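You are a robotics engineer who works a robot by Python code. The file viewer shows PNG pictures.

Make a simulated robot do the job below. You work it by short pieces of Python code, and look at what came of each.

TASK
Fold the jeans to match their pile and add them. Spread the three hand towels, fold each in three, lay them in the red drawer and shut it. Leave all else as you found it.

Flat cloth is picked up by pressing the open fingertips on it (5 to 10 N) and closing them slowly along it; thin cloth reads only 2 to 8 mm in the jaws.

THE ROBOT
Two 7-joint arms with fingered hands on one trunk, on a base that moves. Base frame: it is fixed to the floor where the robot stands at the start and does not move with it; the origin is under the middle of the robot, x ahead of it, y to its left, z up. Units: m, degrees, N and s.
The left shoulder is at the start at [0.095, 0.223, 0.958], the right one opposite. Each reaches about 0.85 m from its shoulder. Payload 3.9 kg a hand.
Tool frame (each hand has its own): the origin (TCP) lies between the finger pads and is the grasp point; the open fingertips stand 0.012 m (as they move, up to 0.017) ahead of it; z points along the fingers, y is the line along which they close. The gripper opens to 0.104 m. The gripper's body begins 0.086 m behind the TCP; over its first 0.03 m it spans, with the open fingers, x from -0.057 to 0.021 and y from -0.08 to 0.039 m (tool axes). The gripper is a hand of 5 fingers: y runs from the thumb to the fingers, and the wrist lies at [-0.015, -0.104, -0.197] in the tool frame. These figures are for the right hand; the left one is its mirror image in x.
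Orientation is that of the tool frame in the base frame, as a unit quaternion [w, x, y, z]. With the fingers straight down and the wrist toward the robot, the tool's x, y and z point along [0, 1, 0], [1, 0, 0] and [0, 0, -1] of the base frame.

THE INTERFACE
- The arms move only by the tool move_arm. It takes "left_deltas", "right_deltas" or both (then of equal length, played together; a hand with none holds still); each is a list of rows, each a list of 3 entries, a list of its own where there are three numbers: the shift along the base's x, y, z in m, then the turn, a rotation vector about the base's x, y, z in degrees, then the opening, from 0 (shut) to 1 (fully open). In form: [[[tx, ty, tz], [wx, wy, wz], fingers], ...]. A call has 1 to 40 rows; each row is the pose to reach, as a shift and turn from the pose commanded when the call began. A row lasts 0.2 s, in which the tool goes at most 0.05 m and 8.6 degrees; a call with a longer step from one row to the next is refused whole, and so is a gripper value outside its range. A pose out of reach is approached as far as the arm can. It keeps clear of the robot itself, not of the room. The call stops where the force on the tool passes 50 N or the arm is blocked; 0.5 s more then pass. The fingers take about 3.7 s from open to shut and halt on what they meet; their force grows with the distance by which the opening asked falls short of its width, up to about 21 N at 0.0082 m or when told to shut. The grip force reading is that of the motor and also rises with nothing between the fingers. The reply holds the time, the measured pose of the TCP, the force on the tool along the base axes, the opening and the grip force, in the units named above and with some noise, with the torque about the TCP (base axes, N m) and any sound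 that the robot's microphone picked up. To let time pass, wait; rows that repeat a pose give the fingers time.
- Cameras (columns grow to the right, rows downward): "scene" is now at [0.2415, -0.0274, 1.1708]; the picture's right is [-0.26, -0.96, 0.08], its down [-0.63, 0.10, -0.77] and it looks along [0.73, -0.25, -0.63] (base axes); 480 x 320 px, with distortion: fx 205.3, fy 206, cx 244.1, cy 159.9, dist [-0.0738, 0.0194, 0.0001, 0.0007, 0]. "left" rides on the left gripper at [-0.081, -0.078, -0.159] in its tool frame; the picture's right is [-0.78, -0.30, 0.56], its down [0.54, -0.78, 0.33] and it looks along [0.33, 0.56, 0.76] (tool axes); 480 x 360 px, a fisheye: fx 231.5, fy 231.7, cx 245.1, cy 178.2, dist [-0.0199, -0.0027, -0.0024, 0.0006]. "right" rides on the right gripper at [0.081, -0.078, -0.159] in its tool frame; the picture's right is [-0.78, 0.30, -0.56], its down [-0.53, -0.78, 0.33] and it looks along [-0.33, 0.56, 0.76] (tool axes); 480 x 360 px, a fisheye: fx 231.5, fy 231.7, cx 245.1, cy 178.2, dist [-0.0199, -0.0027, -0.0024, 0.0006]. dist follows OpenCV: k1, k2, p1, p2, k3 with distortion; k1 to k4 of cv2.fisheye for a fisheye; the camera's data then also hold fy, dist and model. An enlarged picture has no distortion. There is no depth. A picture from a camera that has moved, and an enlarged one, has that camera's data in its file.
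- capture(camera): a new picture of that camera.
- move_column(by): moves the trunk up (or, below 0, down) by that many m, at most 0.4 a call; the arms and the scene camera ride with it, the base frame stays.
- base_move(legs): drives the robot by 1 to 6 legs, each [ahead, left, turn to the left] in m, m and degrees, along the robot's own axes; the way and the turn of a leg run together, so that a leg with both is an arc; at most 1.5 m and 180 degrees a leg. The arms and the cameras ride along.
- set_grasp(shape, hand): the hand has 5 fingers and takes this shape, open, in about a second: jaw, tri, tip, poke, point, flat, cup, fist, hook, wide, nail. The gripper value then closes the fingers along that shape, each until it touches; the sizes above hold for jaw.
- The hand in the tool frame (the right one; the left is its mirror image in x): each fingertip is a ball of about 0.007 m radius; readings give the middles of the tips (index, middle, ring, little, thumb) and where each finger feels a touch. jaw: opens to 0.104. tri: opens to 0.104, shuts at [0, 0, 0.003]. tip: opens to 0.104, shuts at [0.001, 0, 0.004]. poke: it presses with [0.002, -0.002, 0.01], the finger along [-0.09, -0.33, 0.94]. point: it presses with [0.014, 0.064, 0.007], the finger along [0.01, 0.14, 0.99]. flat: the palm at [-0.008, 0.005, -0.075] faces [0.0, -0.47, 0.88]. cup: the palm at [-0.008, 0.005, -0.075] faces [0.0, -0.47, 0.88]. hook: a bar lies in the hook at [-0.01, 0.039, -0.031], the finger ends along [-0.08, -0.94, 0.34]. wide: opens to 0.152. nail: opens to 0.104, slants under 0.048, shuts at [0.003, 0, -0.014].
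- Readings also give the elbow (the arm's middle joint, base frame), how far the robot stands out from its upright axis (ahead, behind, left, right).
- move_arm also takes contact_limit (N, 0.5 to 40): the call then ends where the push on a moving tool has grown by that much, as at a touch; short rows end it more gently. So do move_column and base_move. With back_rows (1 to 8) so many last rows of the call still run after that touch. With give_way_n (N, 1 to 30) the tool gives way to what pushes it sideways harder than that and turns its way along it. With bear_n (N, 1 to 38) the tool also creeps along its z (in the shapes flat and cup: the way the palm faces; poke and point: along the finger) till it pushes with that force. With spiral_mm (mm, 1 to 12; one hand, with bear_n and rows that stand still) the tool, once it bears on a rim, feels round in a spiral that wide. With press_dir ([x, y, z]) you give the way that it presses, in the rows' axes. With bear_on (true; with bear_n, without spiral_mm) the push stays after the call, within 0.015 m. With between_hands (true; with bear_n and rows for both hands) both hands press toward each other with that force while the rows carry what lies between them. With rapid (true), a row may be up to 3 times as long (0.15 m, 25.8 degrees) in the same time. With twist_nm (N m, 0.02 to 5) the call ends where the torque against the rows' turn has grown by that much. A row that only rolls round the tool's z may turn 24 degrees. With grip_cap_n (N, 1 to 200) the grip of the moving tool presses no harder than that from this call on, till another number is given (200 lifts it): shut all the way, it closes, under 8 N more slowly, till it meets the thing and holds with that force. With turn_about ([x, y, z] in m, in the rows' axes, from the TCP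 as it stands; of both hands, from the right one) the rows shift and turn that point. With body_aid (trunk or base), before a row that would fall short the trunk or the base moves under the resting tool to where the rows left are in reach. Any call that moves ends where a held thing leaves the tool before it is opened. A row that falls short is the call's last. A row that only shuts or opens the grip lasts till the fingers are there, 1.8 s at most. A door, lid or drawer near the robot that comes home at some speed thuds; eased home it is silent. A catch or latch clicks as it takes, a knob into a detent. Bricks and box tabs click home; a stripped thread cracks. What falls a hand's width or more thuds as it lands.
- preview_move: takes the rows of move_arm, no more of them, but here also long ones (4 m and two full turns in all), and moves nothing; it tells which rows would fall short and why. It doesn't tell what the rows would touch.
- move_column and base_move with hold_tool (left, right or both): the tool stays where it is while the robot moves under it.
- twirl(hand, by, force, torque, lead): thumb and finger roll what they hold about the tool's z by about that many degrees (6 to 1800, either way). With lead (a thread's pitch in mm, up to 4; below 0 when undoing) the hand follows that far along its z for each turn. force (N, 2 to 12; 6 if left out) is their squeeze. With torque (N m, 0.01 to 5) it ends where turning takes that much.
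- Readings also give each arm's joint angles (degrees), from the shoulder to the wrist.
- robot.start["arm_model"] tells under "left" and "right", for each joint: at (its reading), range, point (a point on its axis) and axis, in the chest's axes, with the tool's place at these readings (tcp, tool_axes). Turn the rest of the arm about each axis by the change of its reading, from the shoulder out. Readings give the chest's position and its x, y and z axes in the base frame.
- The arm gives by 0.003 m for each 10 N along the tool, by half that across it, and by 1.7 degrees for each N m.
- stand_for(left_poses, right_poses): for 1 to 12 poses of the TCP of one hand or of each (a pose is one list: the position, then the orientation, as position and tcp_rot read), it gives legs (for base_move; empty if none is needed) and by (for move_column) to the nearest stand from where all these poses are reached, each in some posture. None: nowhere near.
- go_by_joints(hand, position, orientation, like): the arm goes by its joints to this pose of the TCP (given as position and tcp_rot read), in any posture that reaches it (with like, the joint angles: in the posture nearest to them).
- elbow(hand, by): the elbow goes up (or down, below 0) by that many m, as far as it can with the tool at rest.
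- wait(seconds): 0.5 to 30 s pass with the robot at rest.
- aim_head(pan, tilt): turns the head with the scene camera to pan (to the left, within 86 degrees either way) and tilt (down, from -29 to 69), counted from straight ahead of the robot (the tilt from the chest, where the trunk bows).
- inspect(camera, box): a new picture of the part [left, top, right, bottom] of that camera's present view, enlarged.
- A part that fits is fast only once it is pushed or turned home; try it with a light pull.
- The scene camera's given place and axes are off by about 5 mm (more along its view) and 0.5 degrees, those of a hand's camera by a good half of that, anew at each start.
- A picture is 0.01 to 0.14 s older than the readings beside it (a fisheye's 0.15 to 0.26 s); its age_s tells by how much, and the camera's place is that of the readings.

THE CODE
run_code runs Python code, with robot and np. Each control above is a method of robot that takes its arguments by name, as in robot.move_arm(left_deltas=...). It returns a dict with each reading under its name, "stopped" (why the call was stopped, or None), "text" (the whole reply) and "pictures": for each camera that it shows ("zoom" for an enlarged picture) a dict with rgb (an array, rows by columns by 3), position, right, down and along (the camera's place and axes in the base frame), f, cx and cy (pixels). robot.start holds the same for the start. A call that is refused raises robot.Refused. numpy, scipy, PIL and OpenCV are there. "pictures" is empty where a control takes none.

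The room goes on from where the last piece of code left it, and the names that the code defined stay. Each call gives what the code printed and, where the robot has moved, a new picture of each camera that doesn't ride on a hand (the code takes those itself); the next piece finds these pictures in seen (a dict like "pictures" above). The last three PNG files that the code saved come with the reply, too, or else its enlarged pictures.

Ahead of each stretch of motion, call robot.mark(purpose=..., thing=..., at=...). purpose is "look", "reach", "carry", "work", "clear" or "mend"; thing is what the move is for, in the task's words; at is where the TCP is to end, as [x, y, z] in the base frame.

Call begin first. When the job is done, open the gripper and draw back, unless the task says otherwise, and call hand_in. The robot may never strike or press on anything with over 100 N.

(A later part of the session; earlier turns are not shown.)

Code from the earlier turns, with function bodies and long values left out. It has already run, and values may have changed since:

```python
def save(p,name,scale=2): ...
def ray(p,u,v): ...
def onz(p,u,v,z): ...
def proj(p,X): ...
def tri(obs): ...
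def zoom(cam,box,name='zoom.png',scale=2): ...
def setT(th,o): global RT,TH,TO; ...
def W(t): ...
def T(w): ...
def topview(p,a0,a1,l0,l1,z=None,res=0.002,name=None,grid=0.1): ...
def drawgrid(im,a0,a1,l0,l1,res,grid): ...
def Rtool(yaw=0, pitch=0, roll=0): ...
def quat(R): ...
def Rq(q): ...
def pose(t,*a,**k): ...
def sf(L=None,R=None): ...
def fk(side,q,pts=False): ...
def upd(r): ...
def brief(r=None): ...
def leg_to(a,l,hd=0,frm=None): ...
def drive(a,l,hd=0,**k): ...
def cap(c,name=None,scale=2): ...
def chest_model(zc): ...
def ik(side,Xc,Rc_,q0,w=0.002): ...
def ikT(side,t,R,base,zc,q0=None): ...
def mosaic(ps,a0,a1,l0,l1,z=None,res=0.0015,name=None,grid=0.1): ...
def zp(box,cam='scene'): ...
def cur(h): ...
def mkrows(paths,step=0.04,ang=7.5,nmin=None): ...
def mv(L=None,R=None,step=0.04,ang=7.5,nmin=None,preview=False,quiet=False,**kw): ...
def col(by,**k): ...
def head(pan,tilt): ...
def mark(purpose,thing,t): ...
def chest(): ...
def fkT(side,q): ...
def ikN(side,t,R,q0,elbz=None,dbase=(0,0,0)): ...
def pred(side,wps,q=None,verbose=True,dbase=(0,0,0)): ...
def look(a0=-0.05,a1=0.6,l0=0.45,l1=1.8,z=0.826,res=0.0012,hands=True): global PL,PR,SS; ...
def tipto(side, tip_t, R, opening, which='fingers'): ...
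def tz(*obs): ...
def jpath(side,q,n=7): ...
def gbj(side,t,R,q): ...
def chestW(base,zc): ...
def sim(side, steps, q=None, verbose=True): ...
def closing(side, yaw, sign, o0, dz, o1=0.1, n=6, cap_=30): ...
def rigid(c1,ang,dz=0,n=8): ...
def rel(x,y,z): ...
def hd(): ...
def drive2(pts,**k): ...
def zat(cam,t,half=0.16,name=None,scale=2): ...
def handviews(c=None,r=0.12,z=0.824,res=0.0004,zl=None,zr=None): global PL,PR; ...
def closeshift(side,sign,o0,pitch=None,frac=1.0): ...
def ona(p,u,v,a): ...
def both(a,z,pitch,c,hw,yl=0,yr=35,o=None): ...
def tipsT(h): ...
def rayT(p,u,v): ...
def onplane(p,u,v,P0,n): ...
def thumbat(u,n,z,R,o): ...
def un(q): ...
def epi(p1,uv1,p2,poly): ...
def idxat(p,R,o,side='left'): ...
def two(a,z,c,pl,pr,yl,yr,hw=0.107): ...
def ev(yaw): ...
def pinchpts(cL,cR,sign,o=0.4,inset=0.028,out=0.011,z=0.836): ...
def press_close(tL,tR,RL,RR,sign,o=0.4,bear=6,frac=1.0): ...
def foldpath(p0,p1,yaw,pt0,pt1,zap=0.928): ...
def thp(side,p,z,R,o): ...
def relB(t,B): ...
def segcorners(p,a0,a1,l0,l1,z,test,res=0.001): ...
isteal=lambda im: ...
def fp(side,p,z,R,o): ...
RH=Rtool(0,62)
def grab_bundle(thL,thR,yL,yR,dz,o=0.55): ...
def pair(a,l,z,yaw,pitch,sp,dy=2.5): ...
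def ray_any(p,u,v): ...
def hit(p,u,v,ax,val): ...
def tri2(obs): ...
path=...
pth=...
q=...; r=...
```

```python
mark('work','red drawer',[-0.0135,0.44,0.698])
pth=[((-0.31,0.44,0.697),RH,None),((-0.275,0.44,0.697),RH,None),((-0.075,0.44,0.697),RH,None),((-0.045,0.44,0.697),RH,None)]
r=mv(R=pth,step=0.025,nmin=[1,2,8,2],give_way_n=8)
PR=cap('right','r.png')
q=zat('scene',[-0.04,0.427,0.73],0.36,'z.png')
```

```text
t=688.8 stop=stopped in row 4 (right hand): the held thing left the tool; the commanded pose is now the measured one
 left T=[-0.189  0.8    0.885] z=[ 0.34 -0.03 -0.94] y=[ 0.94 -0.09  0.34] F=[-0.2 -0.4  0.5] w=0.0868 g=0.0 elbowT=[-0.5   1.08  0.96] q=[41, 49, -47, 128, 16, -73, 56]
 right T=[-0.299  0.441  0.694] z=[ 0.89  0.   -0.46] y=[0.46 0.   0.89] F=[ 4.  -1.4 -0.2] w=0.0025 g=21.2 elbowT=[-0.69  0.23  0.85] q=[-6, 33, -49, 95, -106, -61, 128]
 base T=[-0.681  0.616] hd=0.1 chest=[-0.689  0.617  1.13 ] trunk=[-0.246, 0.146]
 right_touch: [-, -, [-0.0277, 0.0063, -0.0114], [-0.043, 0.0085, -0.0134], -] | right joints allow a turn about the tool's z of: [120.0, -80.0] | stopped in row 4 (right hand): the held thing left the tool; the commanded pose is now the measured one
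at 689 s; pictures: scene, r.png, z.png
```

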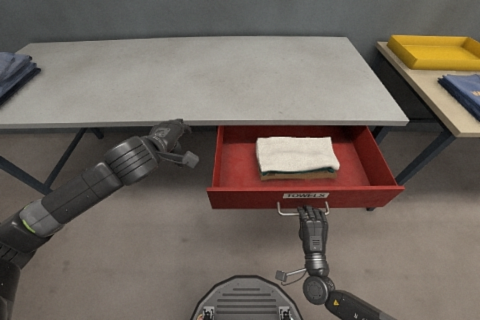

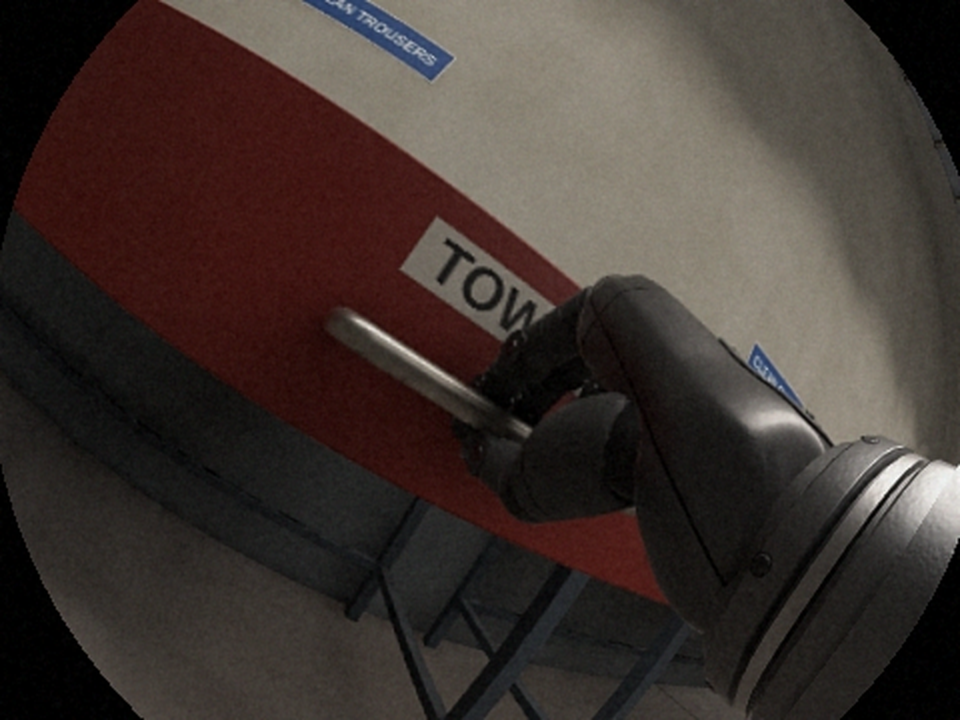

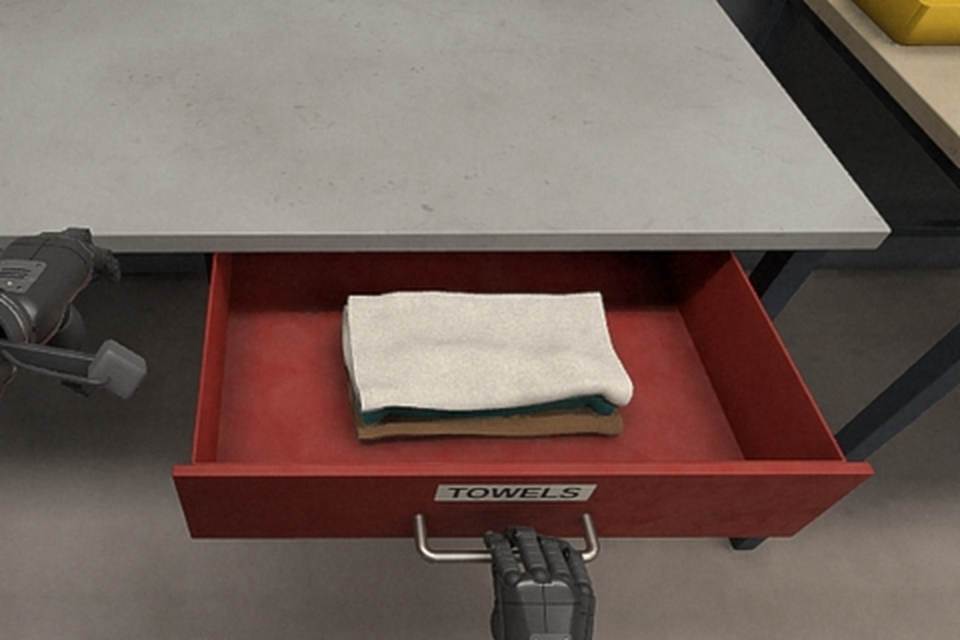

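```python
mark('work','red drawer',[-0.0135,0.44,0.698])
pth=[((-0.289,0.44,0.696),RH,0.09),((-0.255,0.44,0.696),RH,0.09),((-0.075,0.44,0.696),RH,0.09),((-0.045,0.44,0.696),RH,0.09)]
r=mv(R=pth,step=0.025,nmin=[1,2,8,2],give_way_n=8)
PR=cap('right','r.png')
q=zat('scene',[-0.04,0.427,0.73],0.36,'z.png')
```

```text
t=692.1 stop=None
 left T=[-0.188  0.8    0.884] z=[ 0.34 -0.03 -0.94] y=[ 0.94 -0.09  0.34] F=[ 0.  -0.2  0.1] w=0.0868 g=0.2 elbowT=[-0.5   1.08  0.96] q=[41, 49, -47, 128, 16, -73, 56]
 right T=[-0.047  0.441  0.697] z=[ 0.88 -0.   -0.47] y=[0.47 0.   0.88] F=[-2.2 -0.8 -0.9] w=0.0093 g=0.0 elbowT=[-0.51  0.31  0.84] q=[28, 18, -49, 57, -103, -45, 141]
 base T=[-0.681  0.616] hd=0.1 chest=[-0.688  0.618  1.13 ] trunk=[-0.246, 0.146]
 right_touch: [[0.0086, 0.013, 0.0116], -, -, -, -] | right joints allow a turn about the tool's z of: [110.0, -140.0]
at 692 s; pictures: scene, r.png, z.png
```

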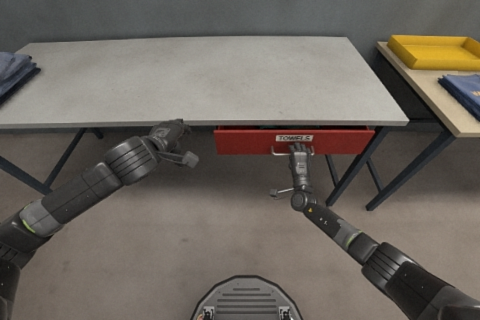

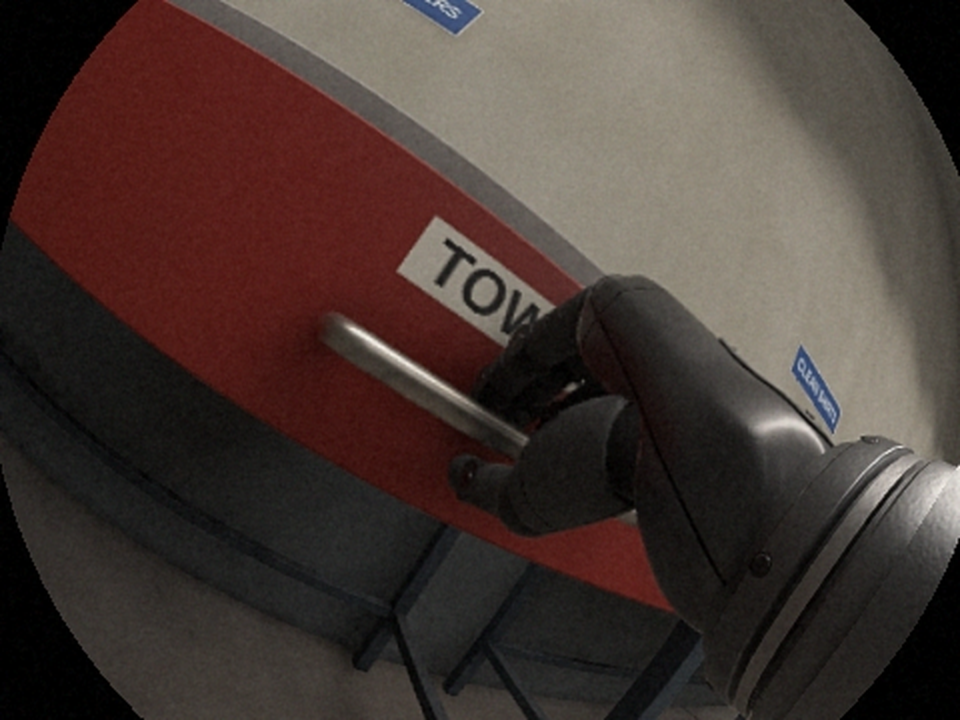

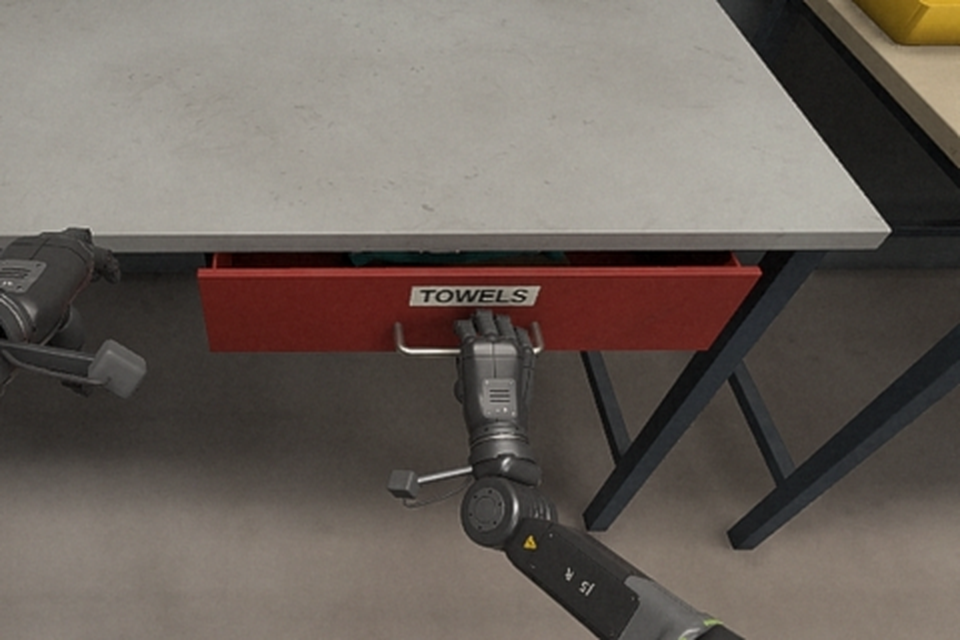

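```python
for nm,(u,v) in dict(fL=(197,277),fR=(761,275)).items(): print(nm,hit(q,u/2,v/2,2,0.785))
mark('work','red drawer',[-0.005,0.44,0.697])
pth=[((0.015,0.441,0.697),RH,None)]
r=mv(R=pth,step=0.005,preview=True)
r=mv(R=pth,step=0.005,contact_limit=10)
print(r['text'])
PR=cap('right','r.png')
q=zat('scene',[-0.04,0.427,0.73],0.36,'z.png')
```

```text
fL [-0.024  0.734  0.785]
fR [-0.018  0.117  0.785]
13 rows: every row is in reach
right fingertips at the last pose, as now bent (base frame): [[0.604, -0.163, 0.705], [0.6, -0.179, 0.705], [0.593, -0.195, 0.707], [0.581, -0.207, 0.714], [0.59, -0.166, 0.684]]
t=695.2 stop=stopped in row 13 (right hand): the force on the tool changed by as much as was asked; the commanded pose now lies on the row's line, as far along as the tool got
 left T=[-0.189  0.8    0.885] z=[ 0.34 -0.03 -0.94] y=[ 0.94 -0.09  0.34] F=[-0.1 -0.1  0.2] w=0.0868 g=0.0 elbowT=[-0.5   1.08  0.96] q=[41, 49, -47, 128, 16, -73, 56]
 right T=[-0.001  0.441  0.699] z=[ 0.89  0.   -0.46] y=[ 0.46 -0.    0.89] F=[-8.  -1.6  0.5] w=0.0091 g=0.1 elbowT=[-0.46  0.34  0.86] q=[37, 13, -54, 40, -106, -45, 151]
 base T=[-0.681  0.616] hd=0.1 chest=[-0.689  0.618  1.13 ] trunk=[-0.246, 0.146]
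 right_touch: [[0.0073, 0.0126, 0.0124], [-0.0071, 0.0187, 0.0094], -, -, -] | right joints allow a turn about the tool's z of: [200.0, -140.0] | heard: thud | stopped in row 13 (right hand): the force on the tool changed by as much as was asked; the commanded pose now lies on the row's line, as far along as the tool got
time: 695.2
left_position: [0.4731, 0.2296, 0.8846]
left_tcp_rot: [0.139, 0.796, 0.58, 0.102]
left_force: [-0.1, -0.1, 0.2]
left_torque: [0.0, 0.03, 0.01]
left_width: 0.0868
left_gripper_force: 0.0
left_shape: jaw
left_fingertips: [[-0.0062, 0.0497, 0.0036], [0.0109, 0.0491, 0.0042], [0.0285, 0.05, 0.0004], [0.0414, 0.0474, -0.0153], [-0.0011, -0.0511, 0.0032]]
left_joint angles: [41.5, 49.2, -47.7, 128.1, 16.0, -73.7, 56.4]
left_elbow: [0.226, 0.571, 0.956]
right_position: [0.5787, -0.1614, 0.6987]
right_tcp_rot: [0.403, 0.668, 0.535, 0.326]
right_force: [-8.2, 0.2, 0.5]
right_torque: [-0.02, -0.12, 0.25]
right_width: 0.0091
right_gripper_force: 0.1
right_shape: jaw
right_fingertips: [[0.0063, 0.0103, 0.0051], [-0.0108, 0.0117, 0.0036], [-0.0285, 0.012, -0.0002], [-0.0417, 0.0133, -0.0123], [-0.0005, -0.0132, 0.0032]]
right_touch: [[0.0073, 0.0126, 0.0124], [-0.0071, 0.0187, 0.0094], -, -, -]
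right_joint angles: [37.8, 13.1, -54.0, 40.5, -106.6, -45.8, 151.7]
right_elbow: [0.107, -0.163, 0.865]
right joints allow a turn about the tool's z of: [200.0, -140.0]
trunk travel left (down, up): [-0.246, 0.146]
robot x, y, heading: [-0.0471, 0.1574, -12.5]
stands out: [0.7, 0.4, 0.54, 0.36]
chest position: [-0.055, 0.1607, 1.1304]
chest axes: [[0.974, -0.2128, -0.0772], [0.2134, 0.977, -0.0006], [0.0755, -0.0159, 0.997]]
head pan, tilt: [-0.1, 47.9]
heard: thud
stopped in row 13 (right hand): the force on the tool changed by as much as was asked; the commanded pose now lies on the row's line, as far along as the tool got
at 695 s; pictures: scene, r.png, z.png
```

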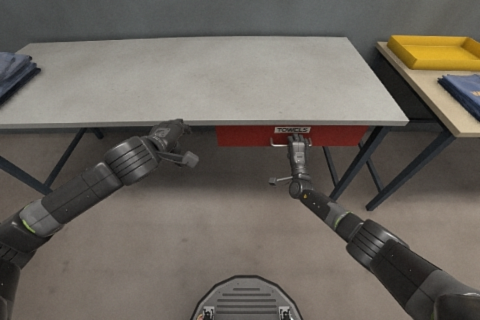

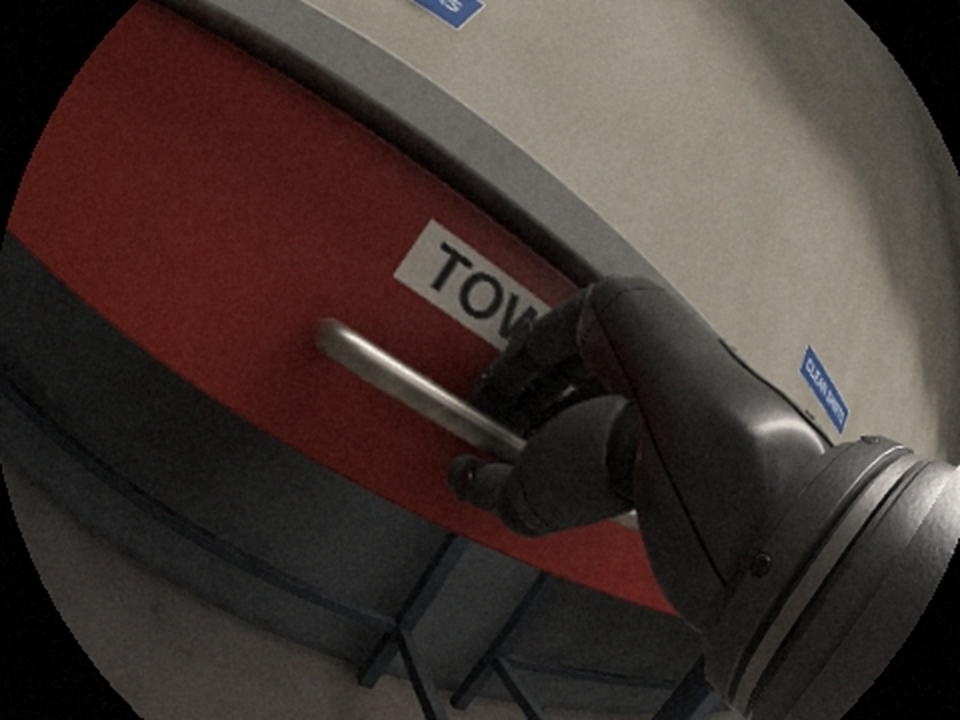

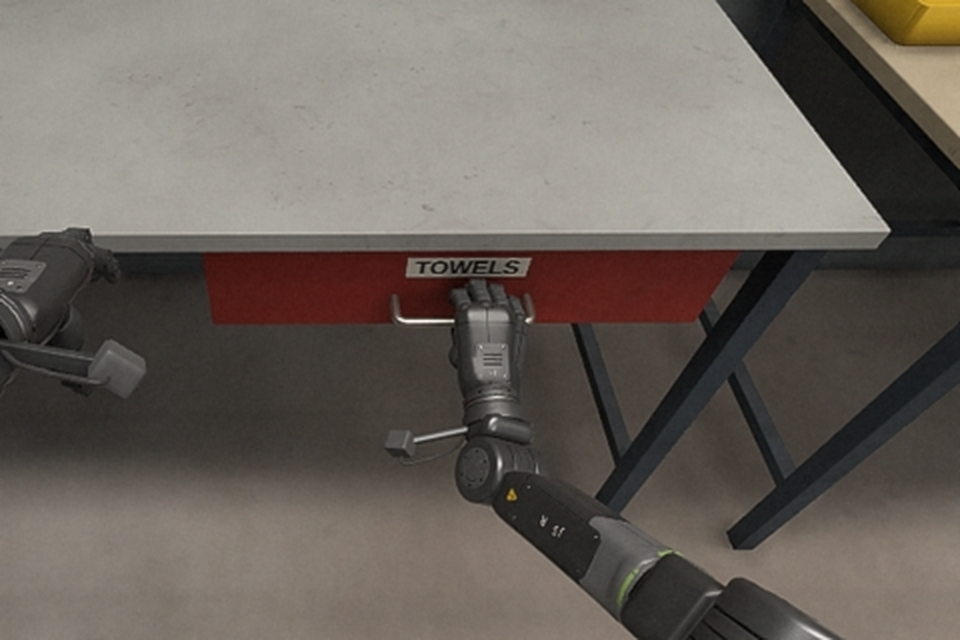

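```python
for nm,(u,v) in dict(hL=(398,318),hR=(532,318),hM=(430,321)).items(): print(nm,hit(q,u/2,v/2,2,0.702))
mark('clear','red drawer handle',[-0.2,0.42,0.78])
pth=[((-0.013,0.441,0.698),RH,0.38),((-0.04,0.441,0.706),RH,0.45),((-0.10,0.435,0.725),Rtool(0,56),0.65),((-0.2,0.42,0.78),Rtool(0,42),1.0)]
pred('right',[w[:2] for w in pth])
r=mv(R=pth,step=0.03,nmin=[6,2,3,6],preview=True)
if 'every row is in reach' in r['text']:
    r=mv(R=pth,step=0.03,nmin=[6,2,3,6])
    PR=cap('right','r.png')
    q=zat('scene',[-0.04,0.427,0.73],0.36,'z.png')
```

```text
hL [-0.008  0.504  0.702]
hR [-0.008  0.344  0.702]
hM [-0.013  0.467  0.702]
right [-0.013  0.441  0.698] q [  35   15  -53   45 -105  -45  149] err 0.0 0.0 elbow [-0.474  0.329  0.86 ]
right [-0.04   0.441  0.706] q [  30   18  -50   57 -102  -44  141] err 0.0 0.0 elbow [-0.503  0.307  0.849]
right [-0.1    0.435  0.725] q [ 18  26 -43  82 -85 -38 117] err 0.0 0.0 elbow [-0.565  0.264  0.84 ]
right [-0.2   0.42  0.78] q [ 10  44 -45 117 -43 -51  84] err 0.0 0.0 elbow [-0.61   0.179  0.885]
17 rows: every row is in reach
right fingertips at the last pose, as now bent (base frame): [[0.393, -0.137, 0.782], [0.39, -0.154, 0.783], [0.384, -0.17, 0.786], [0.375, -0.182, 0.796], [0.374, -0.139, 0.767]]
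t=699.1 stop=None
 left T=[-0.189  0.8    0.884] z=[ 0.34 -0.03 -0.94] y=[ 0.94 -0.09  0.34] F=[ 0.3 -0.1  0.2] w=0.0868 g=0.0 elbowT=[-0.5   1.08  0.96] q=[41, 49, -47, 128, 16, -73, 56]
 right T=[-0.198  0.419  0.778] z=[ 0.66 -0.01 -0.75] y=[ 0.75 -0.    0.66] F=[ 0.7 -1.4 -0.2] w=0.0982 g=0.0 elbowT=[-0.63  0.2   0.87] q=[5, 39, -37, 117, -41, -47, 76]
 base T=[-0.681  0.616] hd=0.1 chest=[-0.689  0.617  1.13 ] trunk=[-0.246, 0.146]
 right joints allow a turn about the tool's z of: [90.0, -100.0]
at 699 s; pictures: scene, r.png, z.png
```

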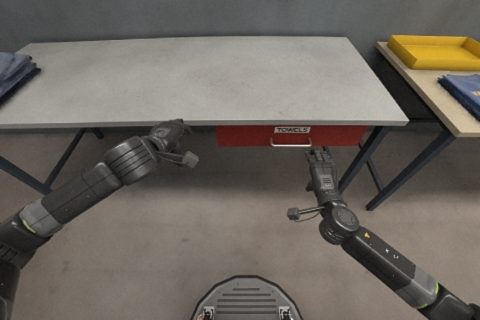

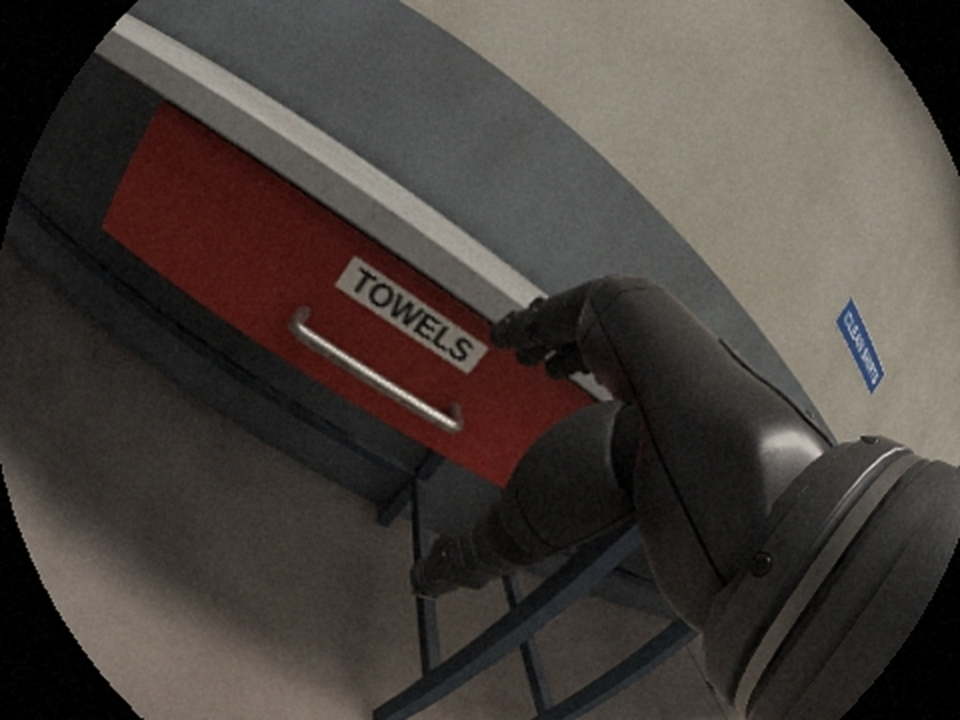

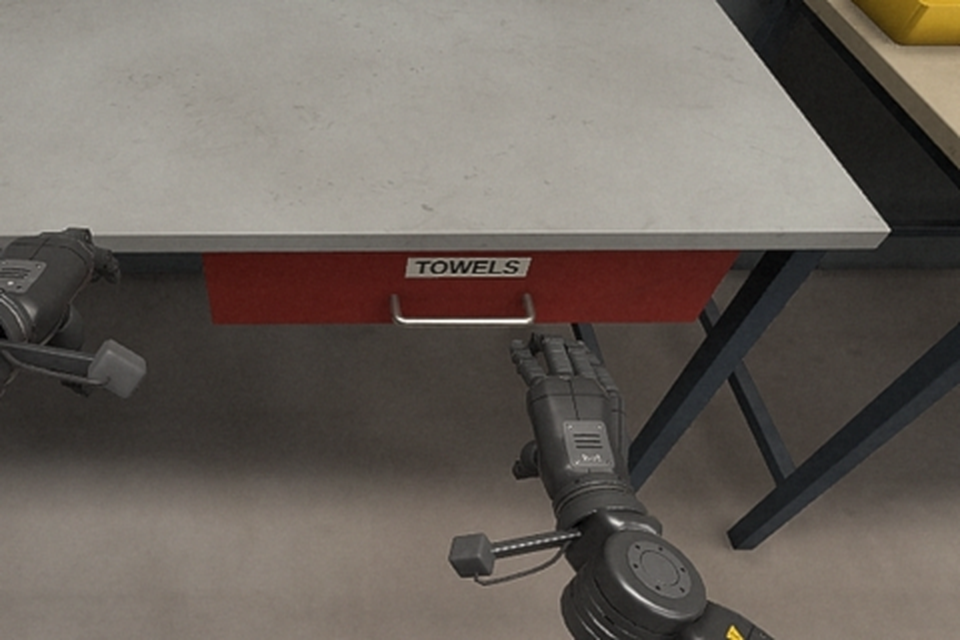

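```python
mark('look','jeans on their pile',cur('right')[0])
r=upd(robot.aim_head(pan=35,tilt=32))
SS=cap('scene','scene.png')
q=zat('scene',[0.24,1.8,0.86],0.3,'z.png')
```

```text
at 701 s; pictures: scene, scene.png, z.png
```

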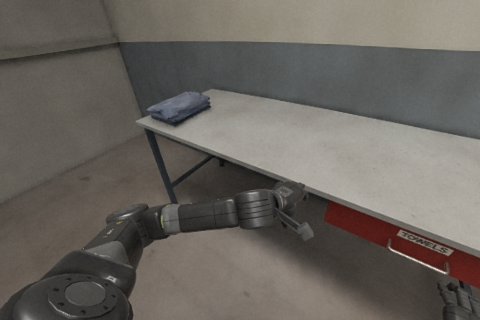

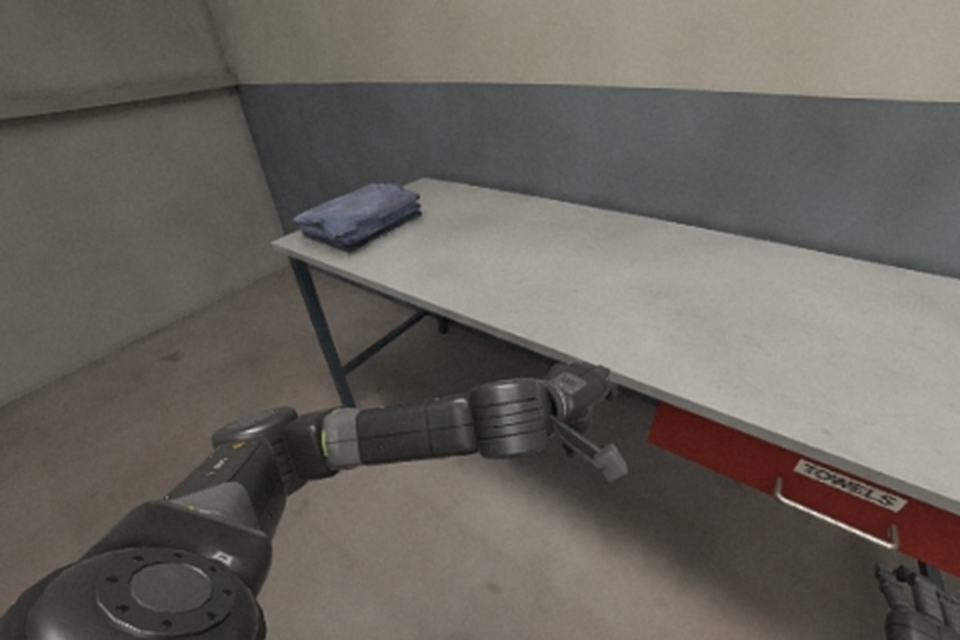

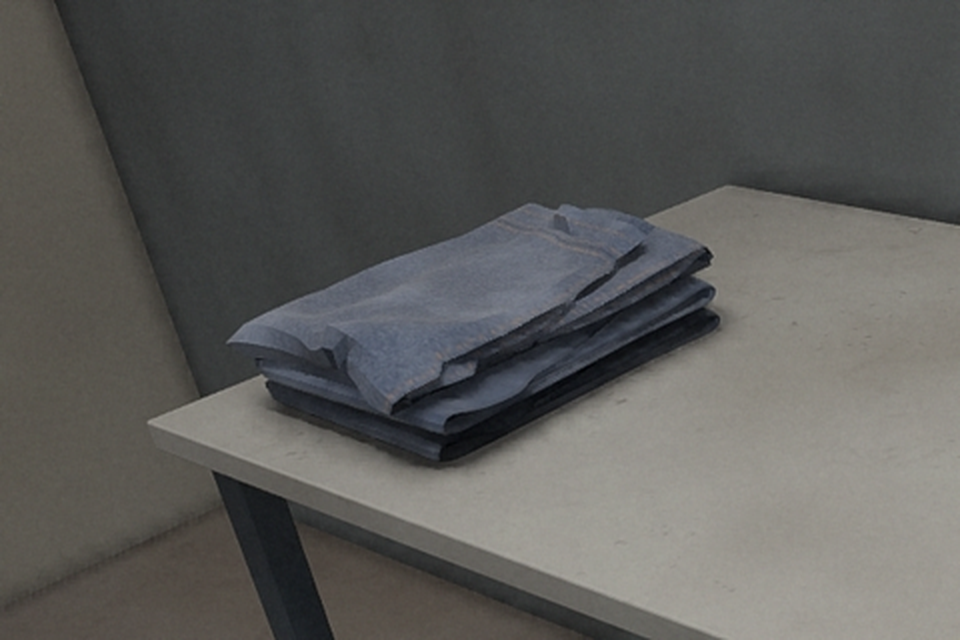

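Request:
hand_in()

```text
Handed in.
```

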